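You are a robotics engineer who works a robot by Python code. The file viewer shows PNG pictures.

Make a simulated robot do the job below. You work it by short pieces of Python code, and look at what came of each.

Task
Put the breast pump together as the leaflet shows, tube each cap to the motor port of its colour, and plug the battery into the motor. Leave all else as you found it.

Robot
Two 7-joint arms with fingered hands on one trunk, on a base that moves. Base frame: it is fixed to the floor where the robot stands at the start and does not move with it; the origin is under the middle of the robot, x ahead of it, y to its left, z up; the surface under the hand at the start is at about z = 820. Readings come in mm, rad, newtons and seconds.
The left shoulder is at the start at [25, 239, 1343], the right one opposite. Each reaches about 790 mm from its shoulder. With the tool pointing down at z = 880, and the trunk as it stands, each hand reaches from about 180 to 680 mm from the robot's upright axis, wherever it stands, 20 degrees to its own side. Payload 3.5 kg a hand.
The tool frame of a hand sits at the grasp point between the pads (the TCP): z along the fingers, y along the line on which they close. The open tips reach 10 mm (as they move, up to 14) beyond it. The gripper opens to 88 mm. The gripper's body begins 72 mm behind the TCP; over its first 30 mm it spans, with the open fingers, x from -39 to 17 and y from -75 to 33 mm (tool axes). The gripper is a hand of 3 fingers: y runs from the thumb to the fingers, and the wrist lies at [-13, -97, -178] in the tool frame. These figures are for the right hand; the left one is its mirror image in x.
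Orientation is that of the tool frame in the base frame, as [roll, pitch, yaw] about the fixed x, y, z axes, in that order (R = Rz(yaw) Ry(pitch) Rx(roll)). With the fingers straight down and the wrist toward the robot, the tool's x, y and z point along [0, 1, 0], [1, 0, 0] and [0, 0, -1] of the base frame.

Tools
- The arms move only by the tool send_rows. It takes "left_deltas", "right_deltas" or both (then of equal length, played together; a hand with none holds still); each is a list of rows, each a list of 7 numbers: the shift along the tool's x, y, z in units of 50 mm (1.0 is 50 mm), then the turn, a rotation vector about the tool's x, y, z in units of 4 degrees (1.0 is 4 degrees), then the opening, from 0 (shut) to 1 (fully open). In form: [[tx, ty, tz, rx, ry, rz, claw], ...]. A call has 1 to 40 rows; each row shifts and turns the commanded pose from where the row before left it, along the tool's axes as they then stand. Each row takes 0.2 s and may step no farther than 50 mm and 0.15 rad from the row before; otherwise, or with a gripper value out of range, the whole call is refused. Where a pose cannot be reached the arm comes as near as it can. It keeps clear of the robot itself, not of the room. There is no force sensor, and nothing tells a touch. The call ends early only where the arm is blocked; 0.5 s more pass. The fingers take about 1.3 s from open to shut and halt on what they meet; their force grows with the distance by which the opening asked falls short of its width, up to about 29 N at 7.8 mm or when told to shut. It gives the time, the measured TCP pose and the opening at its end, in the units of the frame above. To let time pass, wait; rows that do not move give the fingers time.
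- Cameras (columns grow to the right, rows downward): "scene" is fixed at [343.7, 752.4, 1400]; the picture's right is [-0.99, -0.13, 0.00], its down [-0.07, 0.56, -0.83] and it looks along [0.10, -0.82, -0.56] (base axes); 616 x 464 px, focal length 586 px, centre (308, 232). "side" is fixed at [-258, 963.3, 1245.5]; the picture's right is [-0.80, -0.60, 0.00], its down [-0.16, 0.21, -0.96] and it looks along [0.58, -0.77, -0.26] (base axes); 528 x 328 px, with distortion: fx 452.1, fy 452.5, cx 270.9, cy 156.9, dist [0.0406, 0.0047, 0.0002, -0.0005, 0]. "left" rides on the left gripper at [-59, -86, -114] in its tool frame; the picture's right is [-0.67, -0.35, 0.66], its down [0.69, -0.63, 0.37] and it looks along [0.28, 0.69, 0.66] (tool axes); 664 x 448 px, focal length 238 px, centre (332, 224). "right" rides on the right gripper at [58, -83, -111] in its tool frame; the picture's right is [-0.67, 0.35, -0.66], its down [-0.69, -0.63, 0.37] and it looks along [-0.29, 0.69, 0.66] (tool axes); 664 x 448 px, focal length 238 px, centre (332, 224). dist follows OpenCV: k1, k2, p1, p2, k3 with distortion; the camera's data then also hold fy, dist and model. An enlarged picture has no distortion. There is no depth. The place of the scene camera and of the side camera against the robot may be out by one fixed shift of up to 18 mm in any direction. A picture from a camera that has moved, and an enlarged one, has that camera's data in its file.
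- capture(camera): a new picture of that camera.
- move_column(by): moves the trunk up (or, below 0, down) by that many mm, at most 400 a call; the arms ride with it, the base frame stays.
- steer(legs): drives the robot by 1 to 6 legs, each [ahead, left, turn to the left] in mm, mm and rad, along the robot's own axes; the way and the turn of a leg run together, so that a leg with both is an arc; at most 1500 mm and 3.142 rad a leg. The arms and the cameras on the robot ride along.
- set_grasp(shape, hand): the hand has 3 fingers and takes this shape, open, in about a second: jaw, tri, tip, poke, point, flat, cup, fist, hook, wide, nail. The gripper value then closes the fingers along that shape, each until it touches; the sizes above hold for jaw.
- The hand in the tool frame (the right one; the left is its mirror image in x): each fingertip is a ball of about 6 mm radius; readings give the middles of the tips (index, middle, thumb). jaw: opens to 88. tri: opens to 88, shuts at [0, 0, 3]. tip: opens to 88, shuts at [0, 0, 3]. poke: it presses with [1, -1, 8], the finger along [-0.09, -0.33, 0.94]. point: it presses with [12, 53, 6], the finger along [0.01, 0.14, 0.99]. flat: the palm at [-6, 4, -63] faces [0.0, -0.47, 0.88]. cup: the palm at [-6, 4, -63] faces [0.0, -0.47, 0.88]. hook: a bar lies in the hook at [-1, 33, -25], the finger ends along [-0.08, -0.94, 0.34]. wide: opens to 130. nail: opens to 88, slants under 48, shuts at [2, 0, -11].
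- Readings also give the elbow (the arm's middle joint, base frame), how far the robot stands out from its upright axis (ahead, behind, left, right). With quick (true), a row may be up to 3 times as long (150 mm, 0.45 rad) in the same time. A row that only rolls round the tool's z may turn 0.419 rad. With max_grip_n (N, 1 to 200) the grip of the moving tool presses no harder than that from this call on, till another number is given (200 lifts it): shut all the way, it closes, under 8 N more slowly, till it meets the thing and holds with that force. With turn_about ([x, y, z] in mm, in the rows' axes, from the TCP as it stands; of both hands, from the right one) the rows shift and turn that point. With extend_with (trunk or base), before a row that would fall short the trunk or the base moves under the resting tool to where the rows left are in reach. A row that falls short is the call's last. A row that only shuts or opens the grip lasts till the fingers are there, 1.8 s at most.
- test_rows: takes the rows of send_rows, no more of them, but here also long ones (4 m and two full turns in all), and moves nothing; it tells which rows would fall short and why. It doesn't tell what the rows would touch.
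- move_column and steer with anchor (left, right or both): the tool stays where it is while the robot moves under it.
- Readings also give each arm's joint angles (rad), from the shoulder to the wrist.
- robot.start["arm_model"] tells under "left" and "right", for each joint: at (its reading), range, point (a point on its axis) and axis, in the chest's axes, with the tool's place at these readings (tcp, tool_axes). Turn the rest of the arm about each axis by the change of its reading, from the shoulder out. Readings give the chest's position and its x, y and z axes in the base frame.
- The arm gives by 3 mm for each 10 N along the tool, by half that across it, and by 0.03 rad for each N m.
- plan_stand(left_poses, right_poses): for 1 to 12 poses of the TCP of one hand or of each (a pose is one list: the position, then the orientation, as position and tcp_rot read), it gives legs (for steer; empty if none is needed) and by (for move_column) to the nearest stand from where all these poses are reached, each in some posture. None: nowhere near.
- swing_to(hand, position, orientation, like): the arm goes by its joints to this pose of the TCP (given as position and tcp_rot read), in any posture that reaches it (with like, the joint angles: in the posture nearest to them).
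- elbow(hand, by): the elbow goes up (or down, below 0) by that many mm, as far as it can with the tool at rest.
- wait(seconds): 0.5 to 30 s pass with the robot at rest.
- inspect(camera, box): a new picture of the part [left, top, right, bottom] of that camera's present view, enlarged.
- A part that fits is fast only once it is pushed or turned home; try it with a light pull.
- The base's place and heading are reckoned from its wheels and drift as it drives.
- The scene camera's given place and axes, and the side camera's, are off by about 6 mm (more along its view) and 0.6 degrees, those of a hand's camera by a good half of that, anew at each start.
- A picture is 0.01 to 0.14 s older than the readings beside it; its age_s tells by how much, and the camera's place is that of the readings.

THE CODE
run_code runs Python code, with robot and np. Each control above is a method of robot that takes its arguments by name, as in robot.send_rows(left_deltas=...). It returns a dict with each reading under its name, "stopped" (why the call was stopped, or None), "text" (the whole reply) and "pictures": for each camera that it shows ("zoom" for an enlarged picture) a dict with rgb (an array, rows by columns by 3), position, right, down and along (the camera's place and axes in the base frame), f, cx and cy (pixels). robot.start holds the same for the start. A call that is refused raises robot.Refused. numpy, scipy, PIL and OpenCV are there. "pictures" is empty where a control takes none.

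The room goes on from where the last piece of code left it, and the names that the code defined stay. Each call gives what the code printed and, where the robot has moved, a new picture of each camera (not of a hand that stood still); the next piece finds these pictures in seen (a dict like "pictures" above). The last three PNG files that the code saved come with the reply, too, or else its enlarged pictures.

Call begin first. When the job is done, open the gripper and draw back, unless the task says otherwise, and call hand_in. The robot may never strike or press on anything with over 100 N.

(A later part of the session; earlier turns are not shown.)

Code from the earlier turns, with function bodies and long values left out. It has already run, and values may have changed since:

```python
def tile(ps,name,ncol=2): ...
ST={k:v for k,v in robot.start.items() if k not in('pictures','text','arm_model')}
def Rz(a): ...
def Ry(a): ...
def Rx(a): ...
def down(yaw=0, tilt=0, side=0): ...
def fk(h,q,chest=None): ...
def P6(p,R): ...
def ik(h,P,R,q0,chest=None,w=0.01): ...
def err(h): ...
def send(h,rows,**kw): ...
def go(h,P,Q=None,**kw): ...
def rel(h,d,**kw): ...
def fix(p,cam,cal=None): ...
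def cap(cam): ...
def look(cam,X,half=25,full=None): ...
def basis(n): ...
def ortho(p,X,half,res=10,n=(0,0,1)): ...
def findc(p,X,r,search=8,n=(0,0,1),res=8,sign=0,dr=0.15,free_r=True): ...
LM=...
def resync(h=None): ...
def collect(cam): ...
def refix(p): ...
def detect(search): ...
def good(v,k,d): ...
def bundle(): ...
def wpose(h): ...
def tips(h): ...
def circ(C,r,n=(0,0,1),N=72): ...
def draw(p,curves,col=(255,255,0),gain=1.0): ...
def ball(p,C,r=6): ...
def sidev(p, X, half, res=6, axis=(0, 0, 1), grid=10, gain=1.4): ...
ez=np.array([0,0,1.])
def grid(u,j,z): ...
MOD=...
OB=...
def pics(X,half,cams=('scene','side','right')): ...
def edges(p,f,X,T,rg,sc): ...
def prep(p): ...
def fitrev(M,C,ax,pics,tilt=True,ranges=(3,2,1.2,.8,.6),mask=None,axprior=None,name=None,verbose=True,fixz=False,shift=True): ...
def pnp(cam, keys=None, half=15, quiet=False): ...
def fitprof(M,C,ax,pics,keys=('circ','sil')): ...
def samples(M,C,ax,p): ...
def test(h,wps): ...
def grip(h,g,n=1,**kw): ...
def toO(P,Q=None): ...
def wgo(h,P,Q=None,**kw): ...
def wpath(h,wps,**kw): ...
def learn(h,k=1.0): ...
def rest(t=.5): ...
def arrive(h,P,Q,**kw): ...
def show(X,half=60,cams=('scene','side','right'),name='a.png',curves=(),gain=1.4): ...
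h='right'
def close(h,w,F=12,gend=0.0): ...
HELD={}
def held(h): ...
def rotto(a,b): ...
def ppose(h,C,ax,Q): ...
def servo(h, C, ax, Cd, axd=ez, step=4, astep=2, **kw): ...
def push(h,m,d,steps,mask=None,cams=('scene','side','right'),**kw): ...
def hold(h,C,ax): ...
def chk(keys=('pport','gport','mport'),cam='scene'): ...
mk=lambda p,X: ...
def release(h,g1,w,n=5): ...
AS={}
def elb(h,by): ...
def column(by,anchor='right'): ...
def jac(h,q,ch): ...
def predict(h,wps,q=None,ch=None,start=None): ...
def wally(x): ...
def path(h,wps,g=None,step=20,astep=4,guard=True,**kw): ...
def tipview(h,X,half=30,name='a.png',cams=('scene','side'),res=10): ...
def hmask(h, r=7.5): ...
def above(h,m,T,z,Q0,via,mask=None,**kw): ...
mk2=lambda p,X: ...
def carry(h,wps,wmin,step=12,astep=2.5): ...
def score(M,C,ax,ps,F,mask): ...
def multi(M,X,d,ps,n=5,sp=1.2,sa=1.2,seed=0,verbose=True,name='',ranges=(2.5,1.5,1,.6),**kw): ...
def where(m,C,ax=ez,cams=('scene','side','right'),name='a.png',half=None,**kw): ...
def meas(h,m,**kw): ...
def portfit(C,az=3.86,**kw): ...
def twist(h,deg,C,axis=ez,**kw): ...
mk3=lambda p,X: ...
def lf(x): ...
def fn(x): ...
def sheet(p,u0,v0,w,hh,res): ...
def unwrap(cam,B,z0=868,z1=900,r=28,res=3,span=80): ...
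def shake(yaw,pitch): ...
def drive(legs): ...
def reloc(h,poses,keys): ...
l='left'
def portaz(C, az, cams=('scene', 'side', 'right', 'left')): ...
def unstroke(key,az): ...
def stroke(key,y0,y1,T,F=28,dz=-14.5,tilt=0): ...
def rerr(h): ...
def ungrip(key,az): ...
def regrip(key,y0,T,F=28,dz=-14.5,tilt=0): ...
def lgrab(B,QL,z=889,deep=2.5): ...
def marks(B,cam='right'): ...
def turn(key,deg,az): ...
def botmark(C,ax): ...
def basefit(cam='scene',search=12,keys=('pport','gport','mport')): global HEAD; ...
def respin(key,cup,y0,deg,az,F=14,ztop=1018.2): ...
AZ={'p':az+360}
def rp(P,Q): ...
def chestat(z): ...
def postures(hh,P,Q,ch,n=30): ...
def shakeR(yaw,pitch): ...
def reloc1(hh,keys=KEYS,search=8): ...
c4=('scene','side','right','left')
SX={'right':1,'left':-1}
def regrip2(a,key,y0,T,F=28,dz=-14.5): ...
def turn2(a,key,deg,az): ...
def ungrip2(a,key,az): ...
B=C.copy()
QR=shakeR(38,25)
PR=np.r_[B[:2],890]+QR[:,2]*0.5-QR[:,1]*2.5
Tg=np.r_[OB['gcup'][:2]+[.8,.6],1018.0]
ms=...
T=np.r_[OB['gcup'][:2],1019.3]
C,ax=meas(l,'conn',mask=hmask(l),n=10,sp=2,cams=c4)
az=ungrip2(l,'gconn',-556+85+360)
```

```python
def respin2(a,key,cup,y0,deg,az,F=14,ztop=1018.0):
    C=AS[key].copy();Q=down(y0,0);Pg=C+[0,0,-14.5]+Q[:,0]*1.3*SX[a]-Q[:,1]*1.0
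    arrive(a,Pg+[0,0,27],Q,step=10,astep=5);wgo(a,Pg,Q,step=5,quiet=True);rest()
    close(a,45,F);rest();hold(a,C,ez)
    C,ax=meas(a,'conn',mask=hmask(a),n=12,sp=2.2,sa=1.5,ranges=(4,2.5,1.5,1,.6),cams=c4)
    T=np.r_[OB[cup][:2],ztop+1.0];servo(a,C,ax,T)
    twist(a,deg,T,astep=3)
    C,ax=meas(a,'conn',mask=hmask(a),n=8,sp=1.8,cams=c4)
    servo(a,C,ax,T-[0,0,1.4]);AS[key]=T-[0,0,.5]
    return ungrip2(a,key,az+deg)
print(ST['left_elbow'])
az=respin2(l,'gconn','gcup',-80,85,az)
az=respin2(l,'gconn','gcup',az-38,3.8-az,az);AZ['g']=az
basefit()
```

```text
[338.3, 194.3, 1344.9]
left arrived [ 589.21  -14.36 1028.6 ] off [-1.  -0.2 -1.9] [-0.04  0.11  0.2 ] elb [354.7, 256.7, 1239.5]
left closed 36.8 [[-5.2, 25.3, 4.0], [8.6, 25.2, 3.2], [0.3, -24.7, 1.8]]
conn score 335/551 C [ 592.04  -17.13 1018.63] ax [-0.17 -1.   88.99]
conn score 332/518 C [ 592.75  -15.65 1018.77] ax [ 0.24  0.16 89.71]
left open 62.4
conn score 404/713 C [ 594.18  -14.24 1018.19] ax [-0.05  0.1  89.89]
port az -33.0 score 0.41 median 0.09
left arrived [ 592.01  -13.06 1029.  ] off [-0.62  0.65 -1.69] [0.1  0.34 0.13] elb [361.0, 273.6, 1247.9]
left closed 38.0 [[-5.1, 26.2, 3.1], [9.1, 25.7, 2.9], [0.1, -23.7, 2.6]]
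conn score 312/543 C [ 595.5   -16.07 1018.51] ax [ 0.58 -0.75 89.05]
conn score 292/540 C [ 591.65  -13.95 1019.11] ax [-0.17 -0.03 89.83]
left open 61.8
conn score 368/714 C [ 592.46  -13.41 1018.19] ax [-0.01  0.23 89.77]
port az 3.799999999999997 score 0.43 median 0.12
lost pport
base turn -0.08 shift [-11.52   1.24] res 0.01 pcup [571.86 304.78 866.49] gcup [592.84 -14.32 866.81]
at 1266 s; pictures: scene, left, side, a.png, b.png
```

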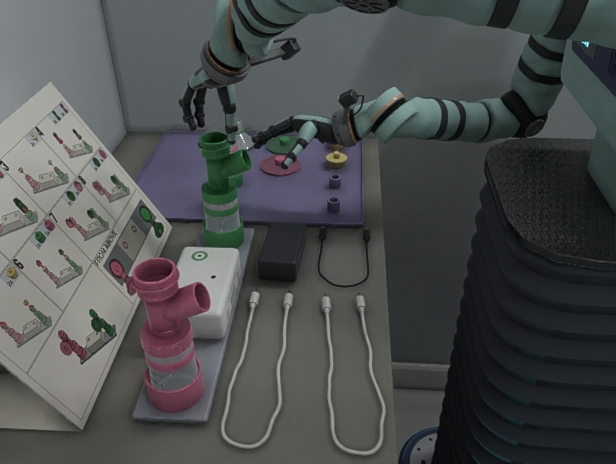

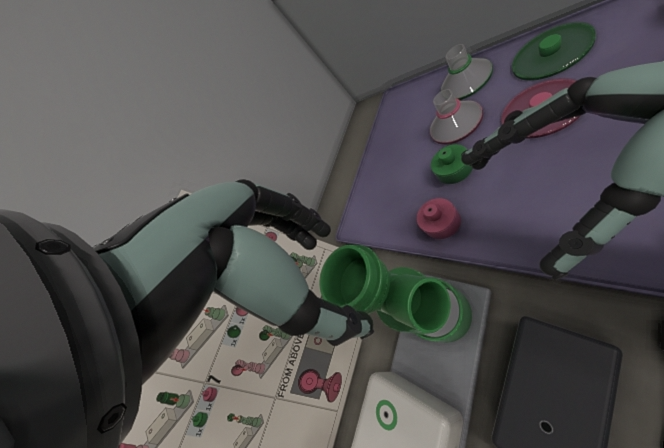

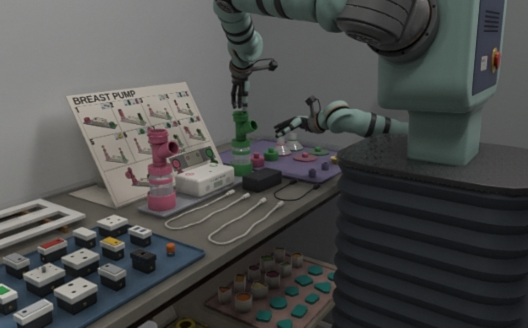

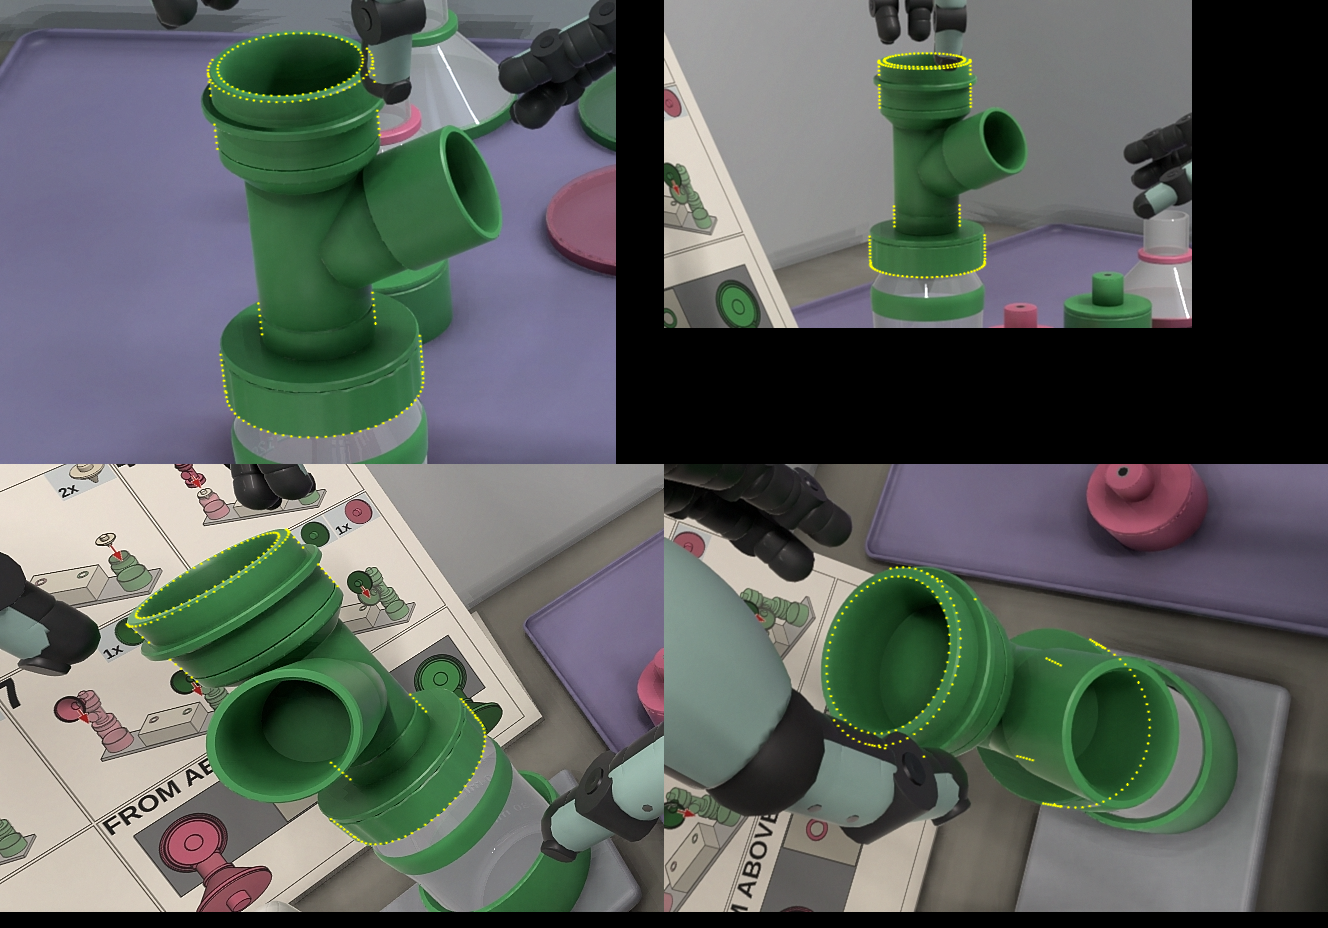

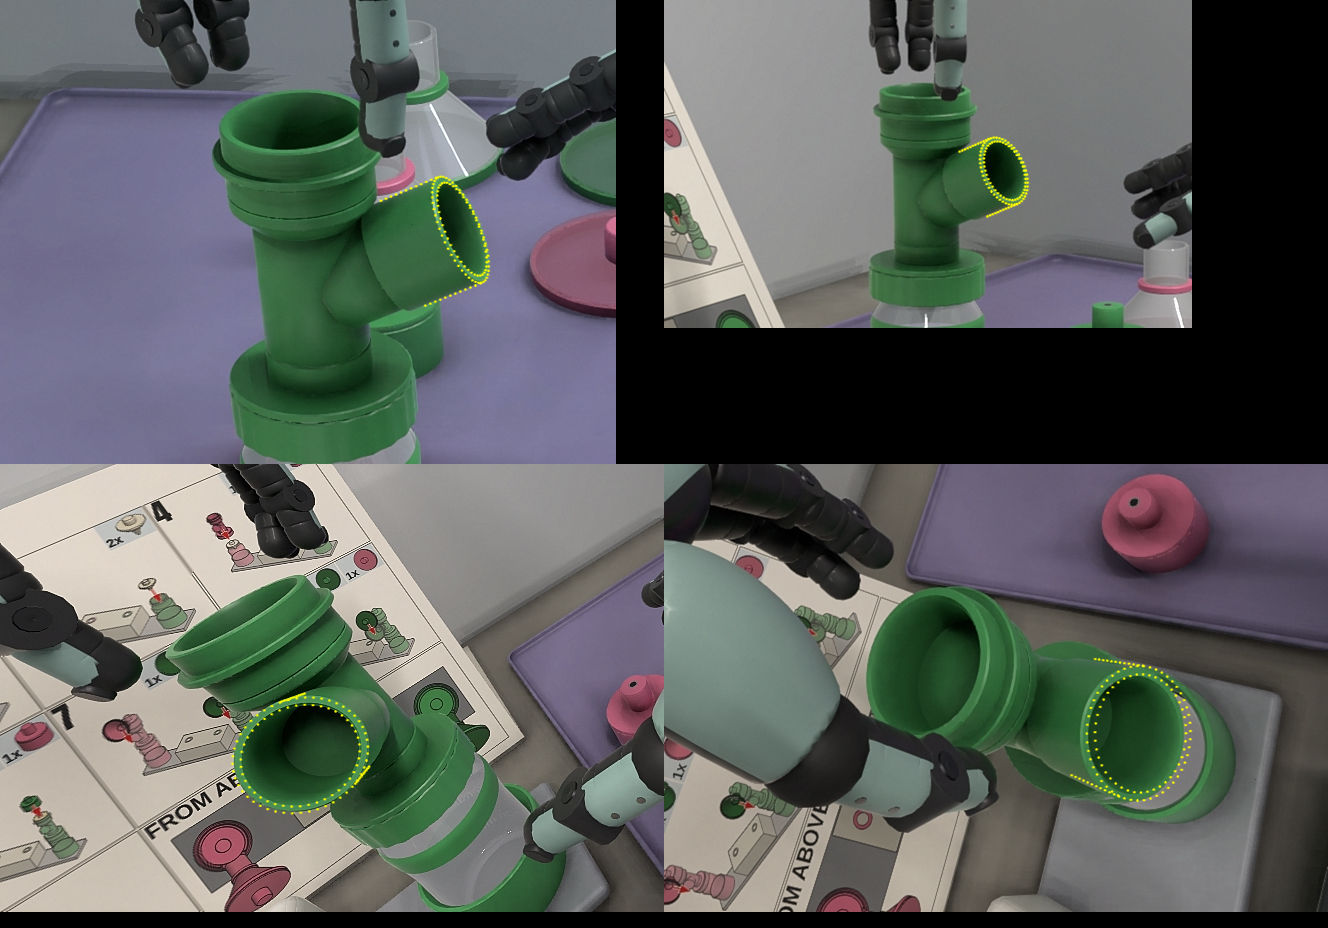

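```python
rel(l,[0,0,50],step=10,quiet=True)
wpath(l,[([480,130,1080],down(-30,15)),([430,220,1020],down(-30,25))],step=18);elb(l,-250)
wps=[([470,-170,1000],shakeR(35,45)),([450,-250,980],down(0,15)),([433,-311,930],down(-10,0))]
o=predict(h,wps);print([x[1].round().tolist() for x in o[::5]],o[-1][0].round(2));print(test(h,wps))
```

```text
left at [ 430.   218.6 1020.8] err [-0.67 -1.01  3.9 ] [ 0.67 -0.07 -0.  ] w 61.9 elb [207.8, 545.3, 1287.5]
elbow [95.4, 490.8, 1039.3] [0.164, 0.78, -0.328, 2.347, 0.874, -1.112, 0.623] (array([-0.67, -1.31,  3.4 ]), array([ 0.08, -0.06, -0.06]))
[[92.0, -287.0, 973.0], [88.0, -298.0, 976.0], [91.0, -340.0, 996.0], [93.0, -388.0, 1030.0], [96.0, -427.0, 1071.0], [100.0, -454.0, 1113.0], [99.0, -466.0, 1135.0]] [ 0.04  1.2  -0.33  2.12  0.92 -1.31  1.38]
every row is in reach
at 1274 s; pictures: scene, left, side
```

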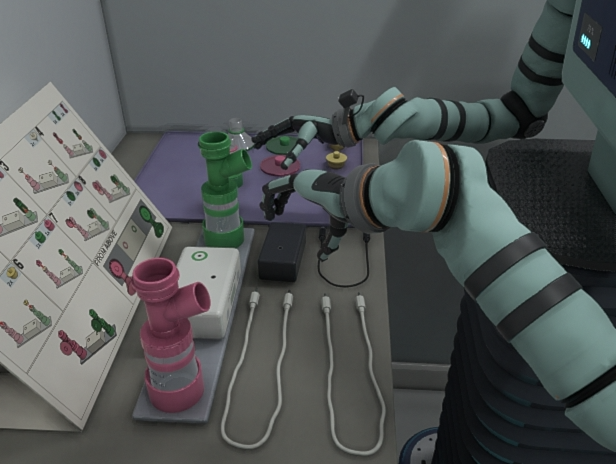

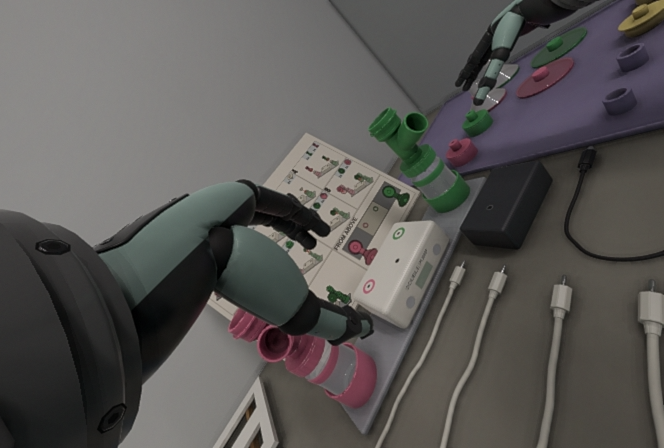

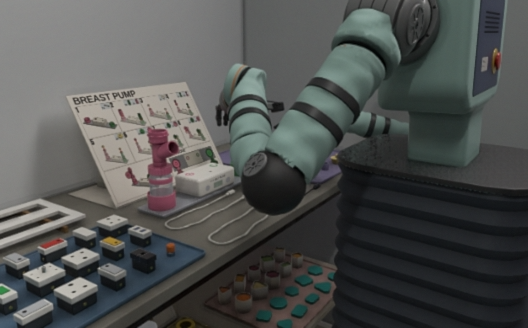

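```python
wgo(h,[455,-190,985],shakeR(35,45),step=15);wgo(l,[405,215,1020],down(-30,25),step=15)
drive([[0,120,0]]);reloc1(l,['pport','gport','mport','bat','pcap','gcap'])
wps=[([450,-200,990],down(0,15)),([433,-311,930],down(-10,0)),([438,-396,930],down(-15,0)),([438,-396,855],down(-15,0))]
o=predict(h,wps);print([x[1].round().tolist() for x in o[::5]],o[-1][0].round(2));print(test(h,wps))
```

```text
right at [ 455.6 -188.5  984.3] err [ 0.19 -0.45 -0.4 ] [-0.13 -0.13 -0.06] w 83.2 elb [63.5, -320.3, 982.4]
left at [ 404.3  214.5 1020.2] err [-1.38 -0.08  3.3 ] [ 0.1  -0.14 -0.  ] w 61.9 elb [71.6, 492.1, 1038.2]
base [15.1, 164.6, 0.047] None
pnp left ['pport', 'gport', 'mport', 'bat'] [-0.18  0.46 -0.34] [-0.07  0.01 -0.01] res 0.01
W2O -0.06493873795358153 [-0.59  0.85  0.  ]
[[60.0, -214.0, 989.0], [63.0, -274.0, 1030.0], [66.0, -321.0, 1083.0], [69.0, -352.0, 1140.0], [72.0, -368.0, 1191.0], [74.0, -373.0, 1216.0], [80.0, -374.0, 1229.0], [84.0, -373.0, 1224.0], [90.0, -361.0, 1171.0]] [ 0.02  1.32 -0.45  1.44  1.13 -0.57  0.71]
every row is in reach
at 1280 s; pictures: scene, right, left, side, 4481_zoom.png, 4482_zoom.png, 4483_zoom.png
```

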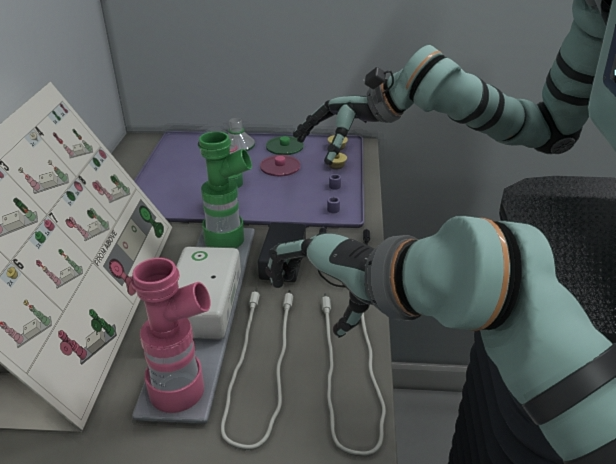

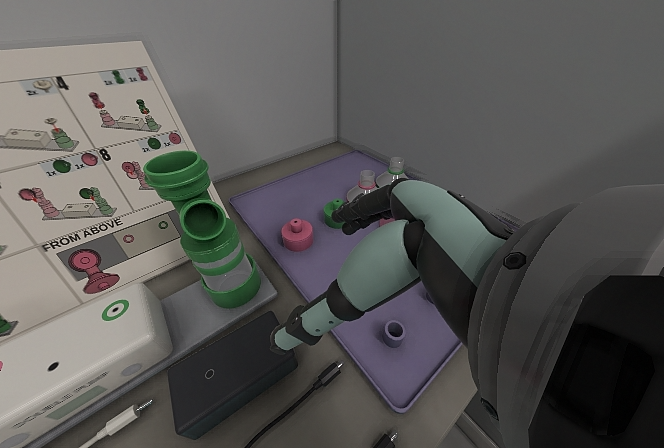

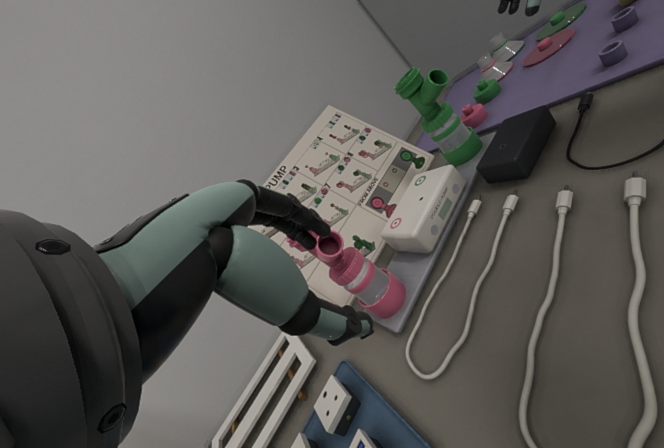

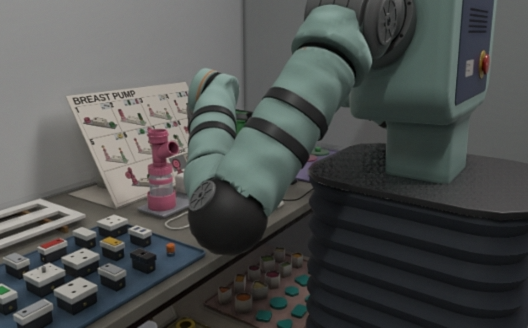

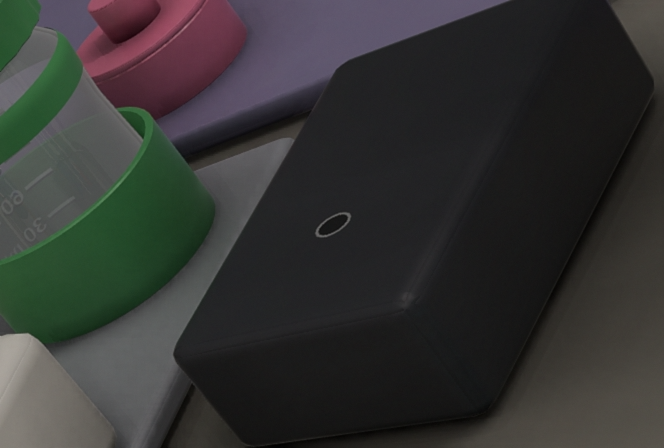

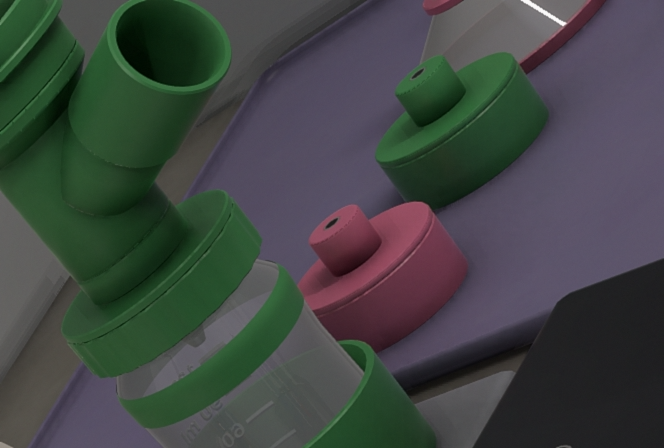

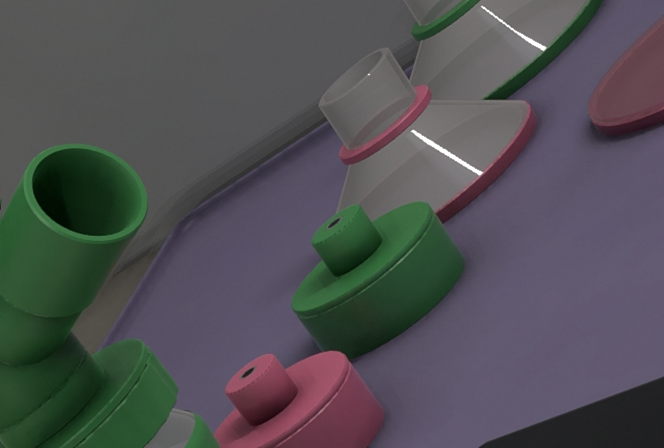

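```python
wpath(h,wps[:1],step=15,astep=4,g=.5);elb(h,-60)
arrive(h,LM['y1']+[0,0,55],down(-10,0),step=15)
ps=pics(LM['y1']+[0,0,-4],28,('scene','right','left'))
tile([sidev(p,LM['y1']+[0,0,-4],(28,20),10,grid=5) for p in ps if p is not None]+[np.asarray(ps[1]['rgb'])],'a.png',2)
```

```text
right at [ 451.9 -200.6  990.3] err [ 1.08 -0.26  0.3 ] [ 0.06  0.07 -0.05] w 43.3 elb [71.2, -370.0, 1181.3]
elbow [58.8, -350.4, 1133.2] [-0.133, 1.147, -0.04, 2.204, 0.813, -1.077, 1.068] (array([0.48, 2.34, 1.1 ]), array([ 0.06,  0.07, -0.05]))
right arrived [ 432.96 -310.34  898.9 ] off [0.2  1.07 0.75] [-0.14 -0.13  0.09] elb [60.6, -357.1, 1146.7]
at 1289 s; pictures: scene, right, side, a.png
```

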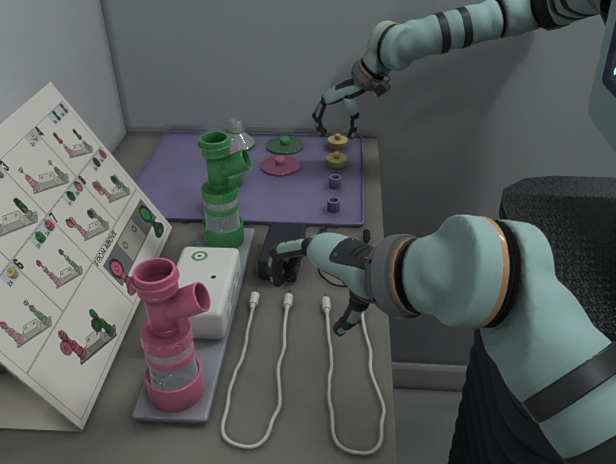

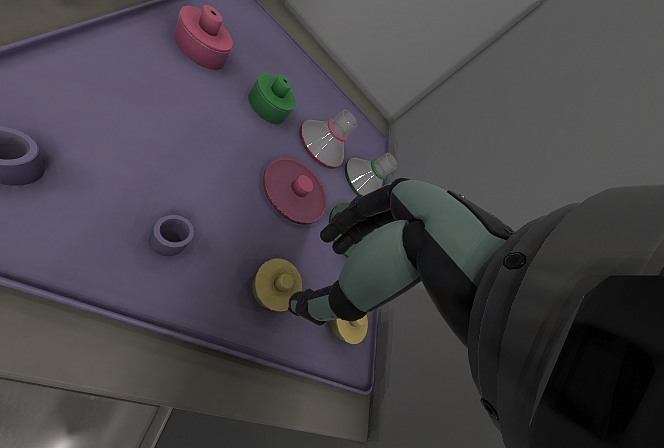

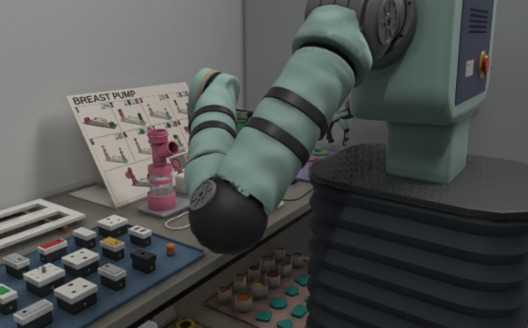

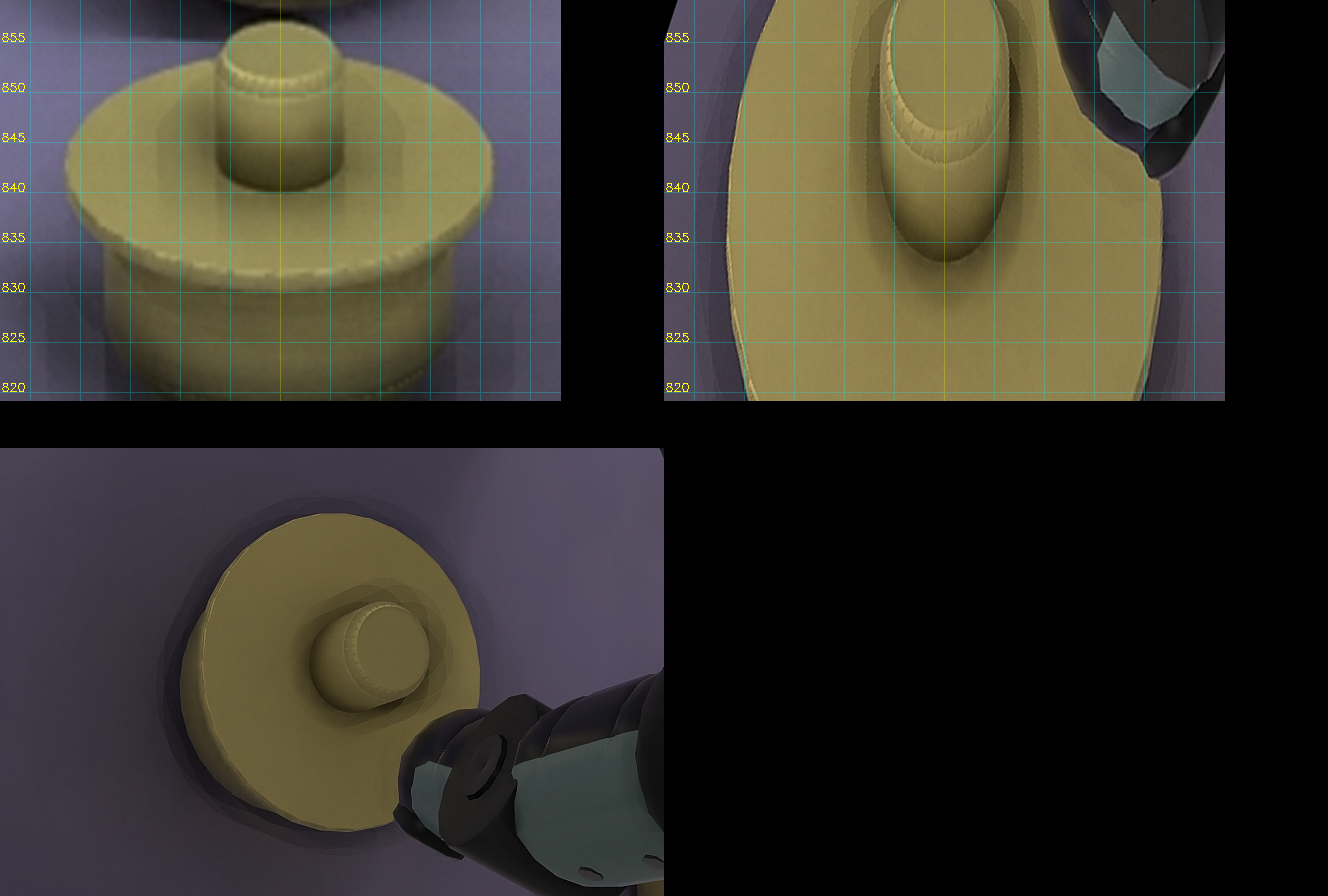

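```python
MOD['dia']=dict(prof=[(-19.7,15),(-17,17.5),(-2.1,17.5),(-2,21.3),(-.1,21.3),(0,6.3),(10,6.3),(11,5.4)],circ=[(0,21.3),(-1.9,21.3),(0.1,6.35),(10.9,5.6)],sil=[(-16,17.5,-4,17.5),(1,6.3,9,6.3)])
C,ax=where('dia',LM['y1'],cams=('scene','right'),tilt=False,mask=hmask(h))
fitprof(MOD['dia'],C,ax,pics(C,28,('scene','right')))
def knob(a,m,C,Q,w,hz=11.0,F=8,cams=('scene','right')):
    Pg=C+[0,0,hz]+Q[:,0]*1.5*SX[a]-Q[:,1]*0.5
    arrive(a,Pg+[0,0,22],Q,step=8,g=(w+9)/87.5)
    C2,_=where(m,C,cams=cams,tilt=False,mask=hmask(a));
    arrive(a,Pg+[0,0,8],Q,step=4);wgo(a,Pg,Q,step=2.5,quiet=True);rest();print('off',wpose(a)[0]-Pg)
    close(a,w,F);rest(.8);print('w',ST[a+'_width']);hold(a,C,ez)
knob(h,'dia',C,down(-10,0),12.6)
show(C+[0,0,8],30,('scene','right'),'b.png')
```

```text
dia score 169/258 C [ 432.87 -311.47  843.15] ax [ 0.  0. 90.]
   circ [ 0.  21.3] -> [-0.16 21.49] 114 81
   circ [-1.9 21.3] -> [-1.59 21.3 ] 51 33
   circ [0.1  6.35] -> [-0.04  6.25] 22 15
   circ [10.9  5.6] -> [11.17  5.51] 31 22
   sil [-16.   17.5  -4.   17.5] -> [-16.    17.48  -4.    17.48] 10 9
   sil [1.  6.3 9.  6.3] -> [1.   6.46 9.   6.46] 20 19
right arrived [ 433.56 -309.14  875.7 ] off [ 0.92  0.77 -0.45] [0.53 0.06 0.09] elb [60.1, -352.0, 1129.8]
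dia score 172/246 C [ 432.9  -311.64  842.93] ax [ 0.  0. 90.]
right arrived [ 433.96 -310.84  863.  ] off [ 1.32 -0.93  0.85] [-0.05  0.04  0.15] elb [64.5, -346.8, 1124.3]
off [ 0.32  1.17 -1.05]
right closed 8.9 [[5.3, 8.6, 2.9], [-9.9, 10.2, 3.1], [-0.1, -9.4, 2.4]]
w 8.8
at 1299 s; pictures: scene, right, side, a.png, b.png
```

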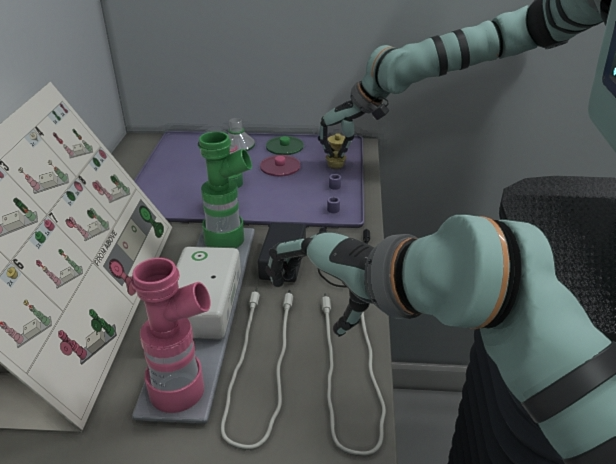

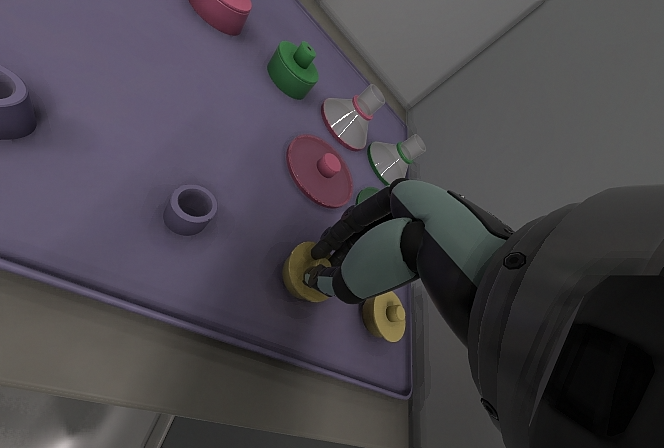

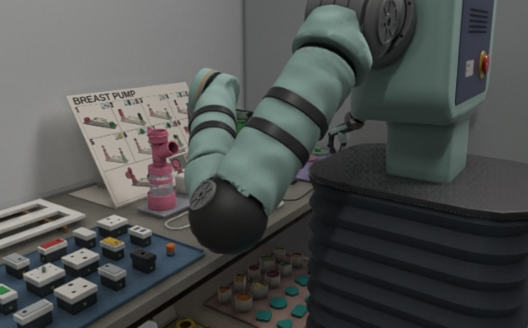

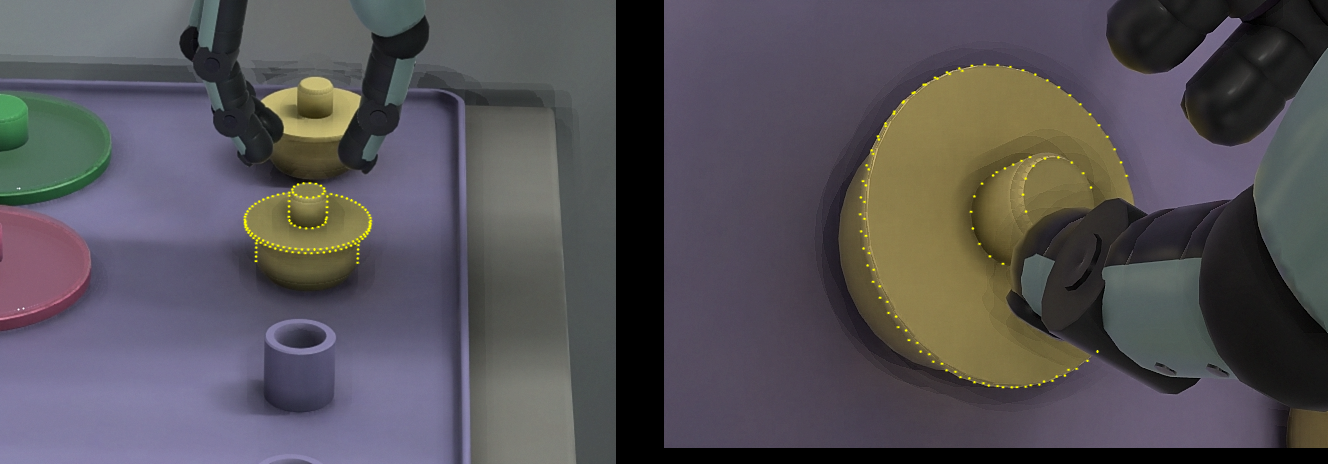

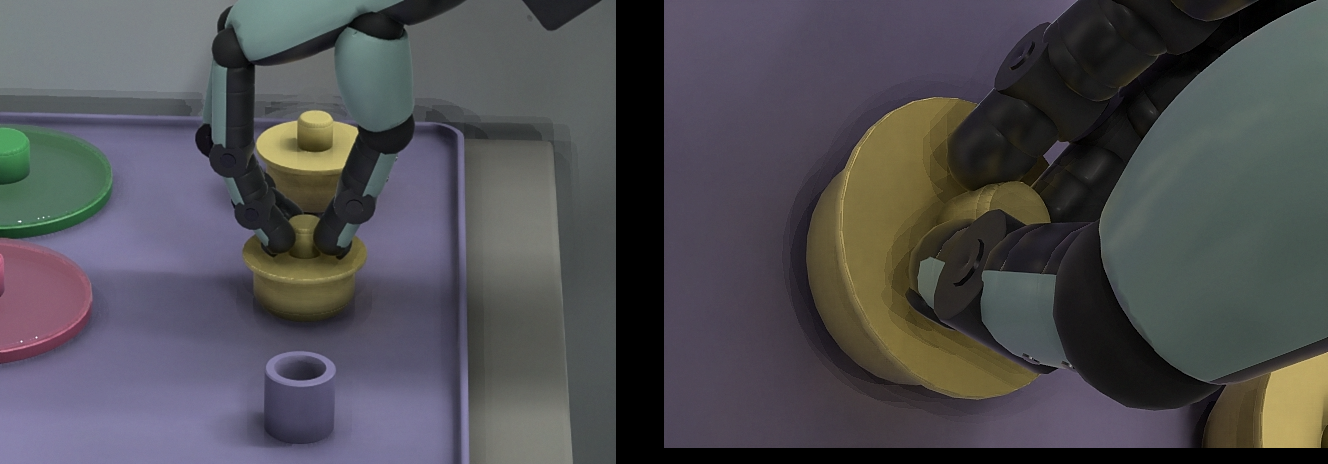

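```python
rel(h,[0,0,10],step=3,quiet=True);rel(h,[0,0,40],step=8);rest()
C,ax=meas(h,'dia',mask=hmask(h),n=8,sp=1.5,sa=2,cams=('scene','right'));print(HELD[h])
wps=[([450,-220,1000],down(-5,0)),([490,-60,1085],down(10,0)),([530,150,1090],down(25,0)),([565,290,1075],down(35,0))]
print(test(h,wps));o=predict(h,wps);print([x[1].round().tolist() for x in o[::7]],o[-1][0].round(2))
```

```text
right at [ 433.2 -311.3  905.8] err [ 0.67 -0.16  1.46] [-0.14 -0.13  0.08] w 7.3 elb [60.0, -360.9, 1154.2]
dia score 101/180 C [ 433.3  -314.53  892.3 ] ax [ 2.87 -0.58 87.07]
(array([-3.36,  1.55, 13.4 ]), array([-0.  ,  0.05, -1.  ]))
every row is in reach
[[64.0, -360.0, 1155.0], [95.0, -365.0, 1181.0], [158.0, -349.0, 1179.0], [234.0, -311.0, 1179.0], [298.0, -243.0, 1166.0], [340.0, -163.0, 1166.0], [358.0, -75.0, 1173.0]] [ 1.31  0.18 -0.84  1.22  1.21 -1.55  1.  ]
at 1302 s; pictures: scene, right, side, a.png
```

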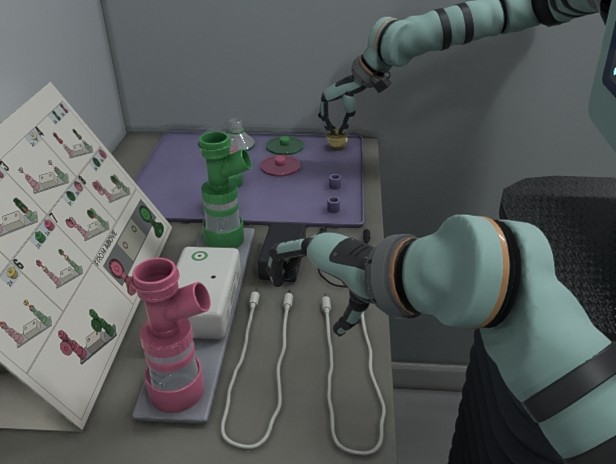

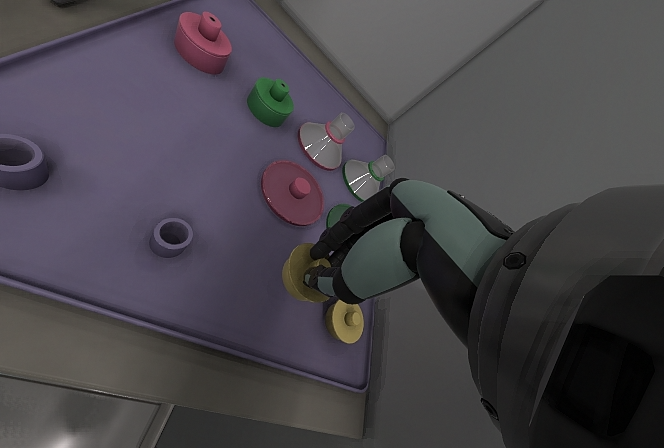

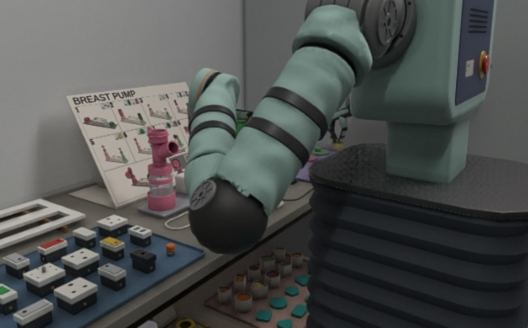

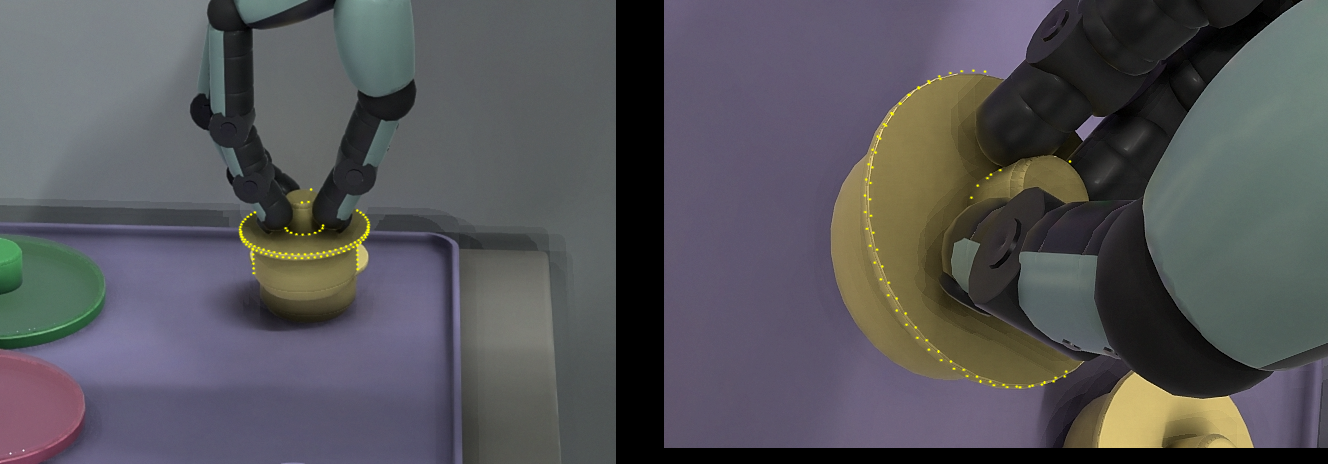

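```python
carry(h,wps,4.0,step=18,astep=3)
rest();learn(h)
c3=('scene','right','left')
C,ax=meas(h,'dia',mask=hmask(h),n=8,sp=1.5,sa=2,cams=c4);print(HELD[h])
Cc,_=where('conn',AS['pconn'],cams=c4,n=8,sp=1.5,name='b.png');AS['pconn']=Cc
```

```text
right at [ 452.8 -221.  1000.6] err [3.02 0.21 0.41] [-0.18  0.15 -0.17] w 7.0 elb [104.1, -364.8, 1186.6]
right at [ 489.4  -60.1 1086.6] err [-0.2   1.06  1.41] [0.22 0.03 0.07] w 7.1 elb [231.8, -314.5, 1184.5]
right at [ 530.4  149.2 1090.4] err [1.04 0.32 0.21] [-0.02  0.08  0.08] w 7.2 elb [345.7, -154.5, 1170.6]
right at [ 564.2  290.7 1075.4] err [-0.01  1.78  0.21] [-0.17 -0.06  0.11] w 8.7 elb [358.9, -23.3, 1186.1]
dia score 184/383 C [ 567.5   288.72 1062.94] ax [ 2.15  2.12 86.98]
(array([-3.04,  1.28, 12.36]), array([ 0.01,  0.05, -1.  ]))
conn score 410/736 C [ 570.82  304.72 1017.99] ax [-0.12  0.17 89.79]
at 1313 s; pictures: scene, right, side, a.png, b.png
```

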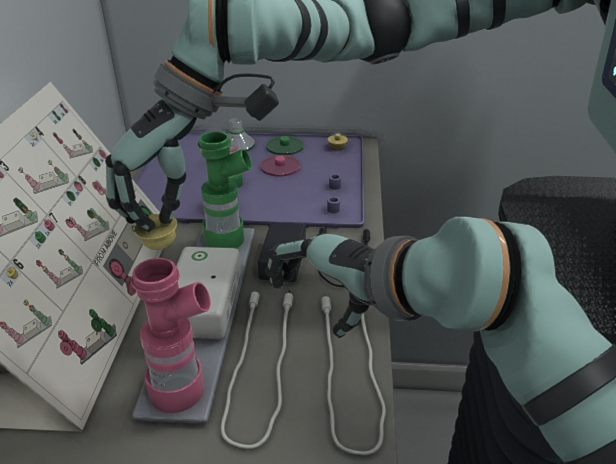

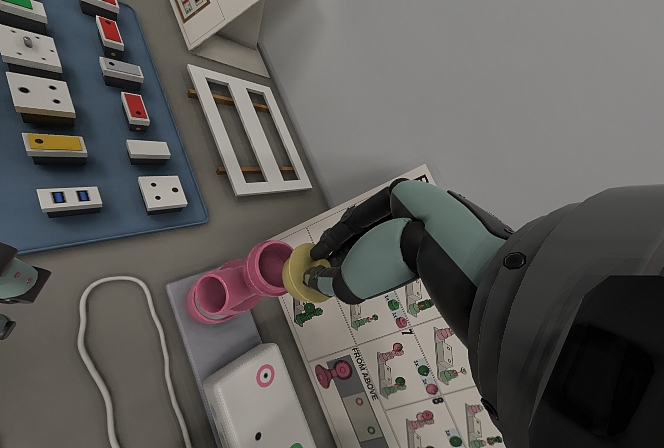

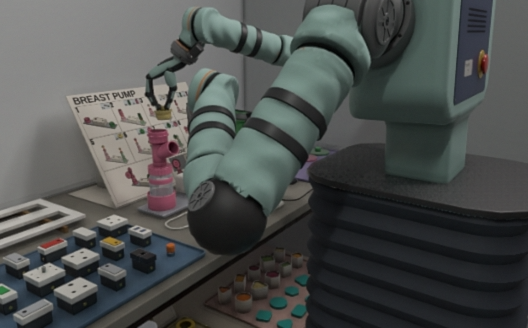

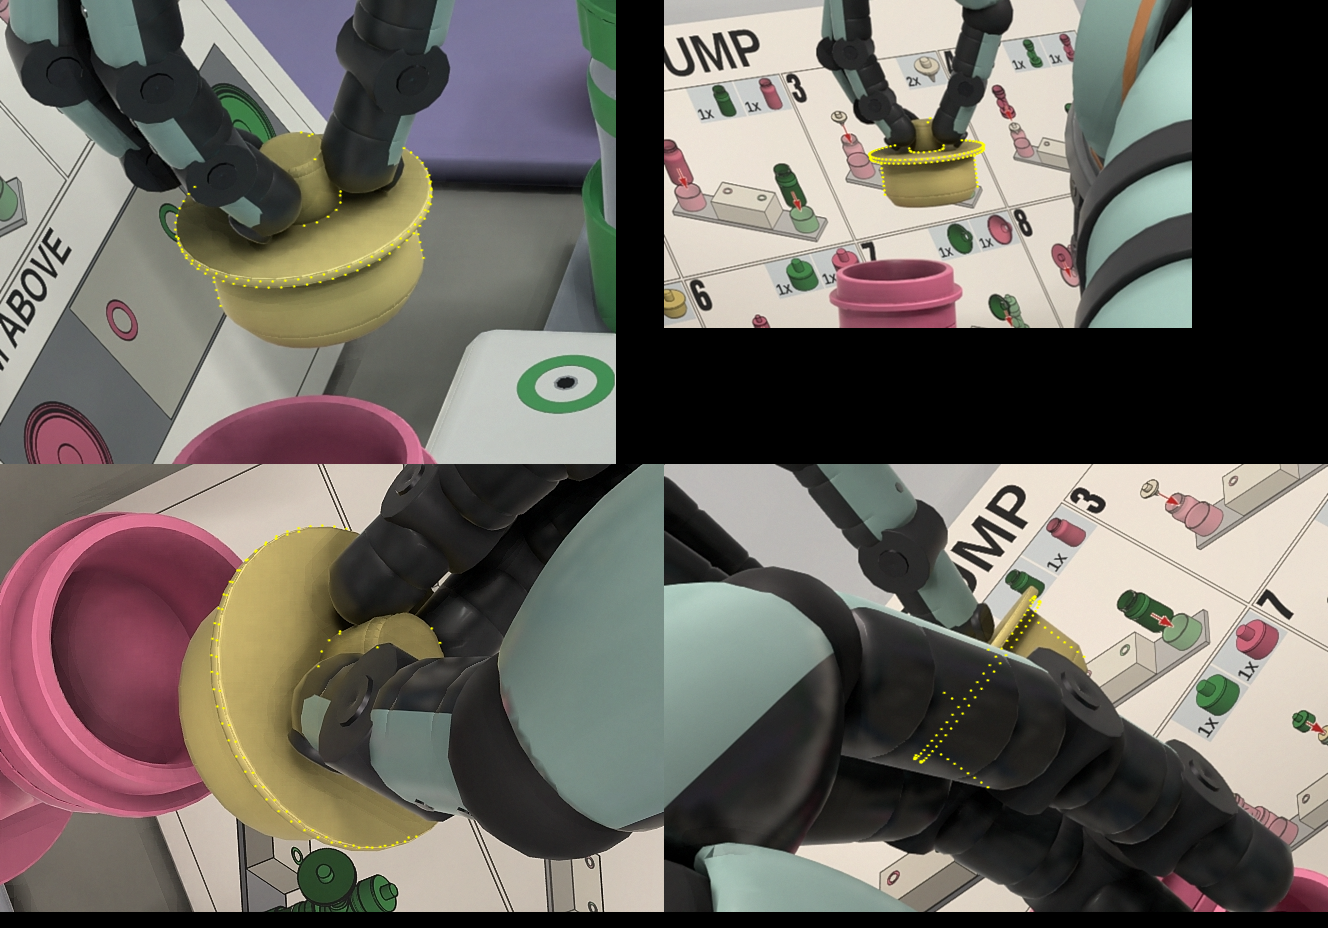

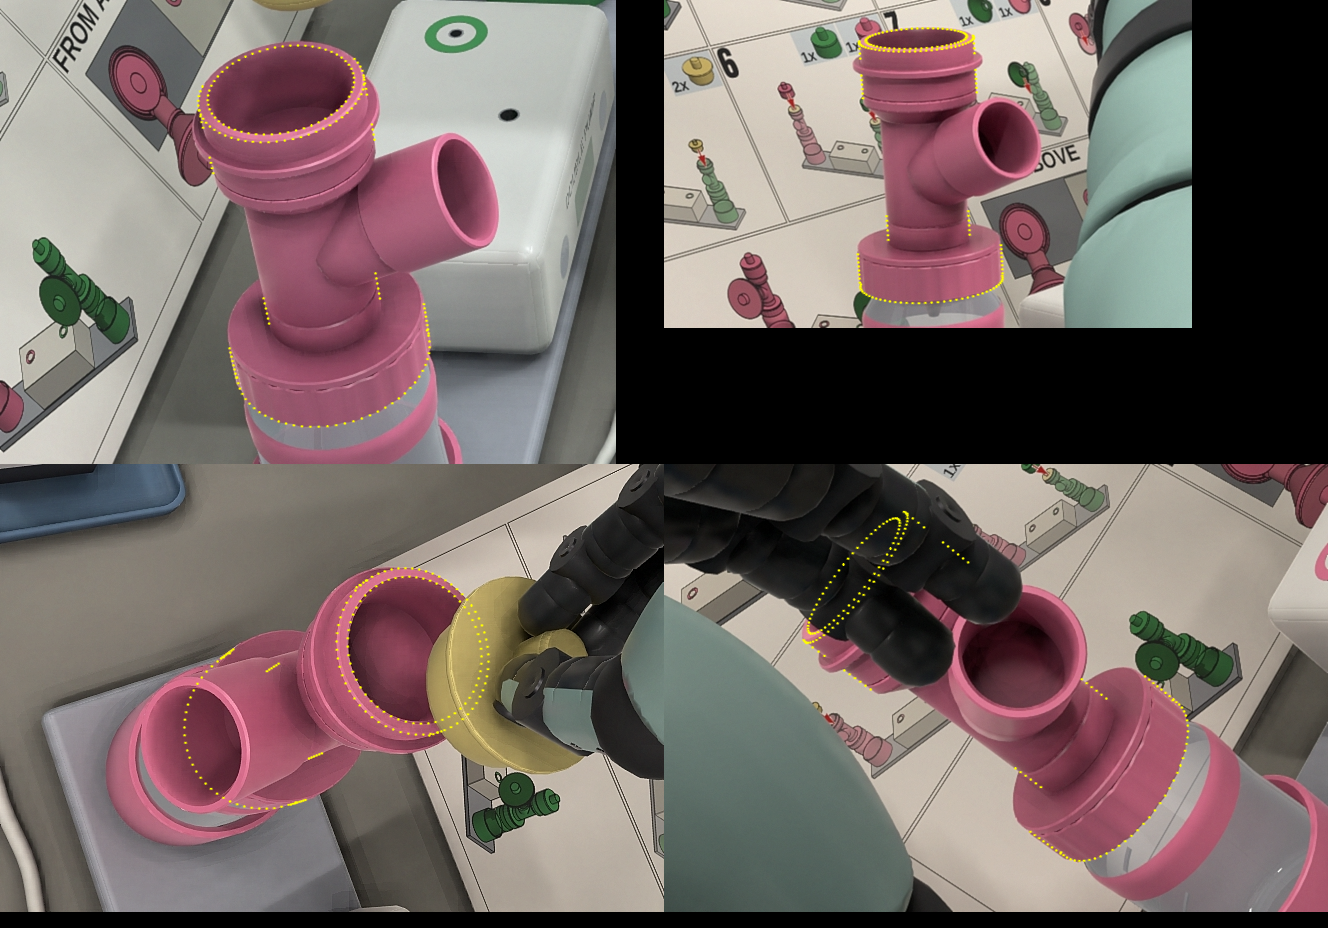

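```python
cs=('scene','side','right')
def setin(a,m,C,ax,T,zs,cams,**kw):
    for z in zs:
        servo(a,C,ax,np.r_[T[:2],z],step=4);C,ax=meas(a,m,mask=hmask(a),cams=cams,n=6,sp=1.2,sa=1.5,**kw)
    return C,ax
C,ax=setin(h,'dia',C,ax,Cc,[1046,1040,1031,1024],cs)
learn(h);C,ax=push(h,'dia',[0,0,-1],[2.5,1.5,1.5],mask=hmask(h),cams=cs,n=5)
```

```text
dia score 156/285 C [ 571.35  304.78 1046.4 ] ax [ 0.41  0.3  89.49]
dia score 163/287 C [ 571.15  303.88 1039.65] ax [-1.42 -1.27 88.09]
dia score 162/283 C [ 570.37  304.51 1031.92] ax [ 0.77 -0.47 89.1 ]
dia score 152/281 C [ 571.49  304.9  1023.47] ax [-0.12  0.12 89.83]
  step 2.5 C [ 570.88  305.77 1020.9 ] ax [-2.34  1.52 87.21] lag 0.2 w 8.4
  step 1.5 C [ 571.08  305.38 1019.99] ax [-1.66  0.43 88.29] lag -0.8 w 8.7
  step 1.5 C [ 570.51  306.36 1020.49] ax [-3.11  0.12 86.88] lag 0.4 w 7.5
at 1323 s; pictures: scene, right, side, a.png
```

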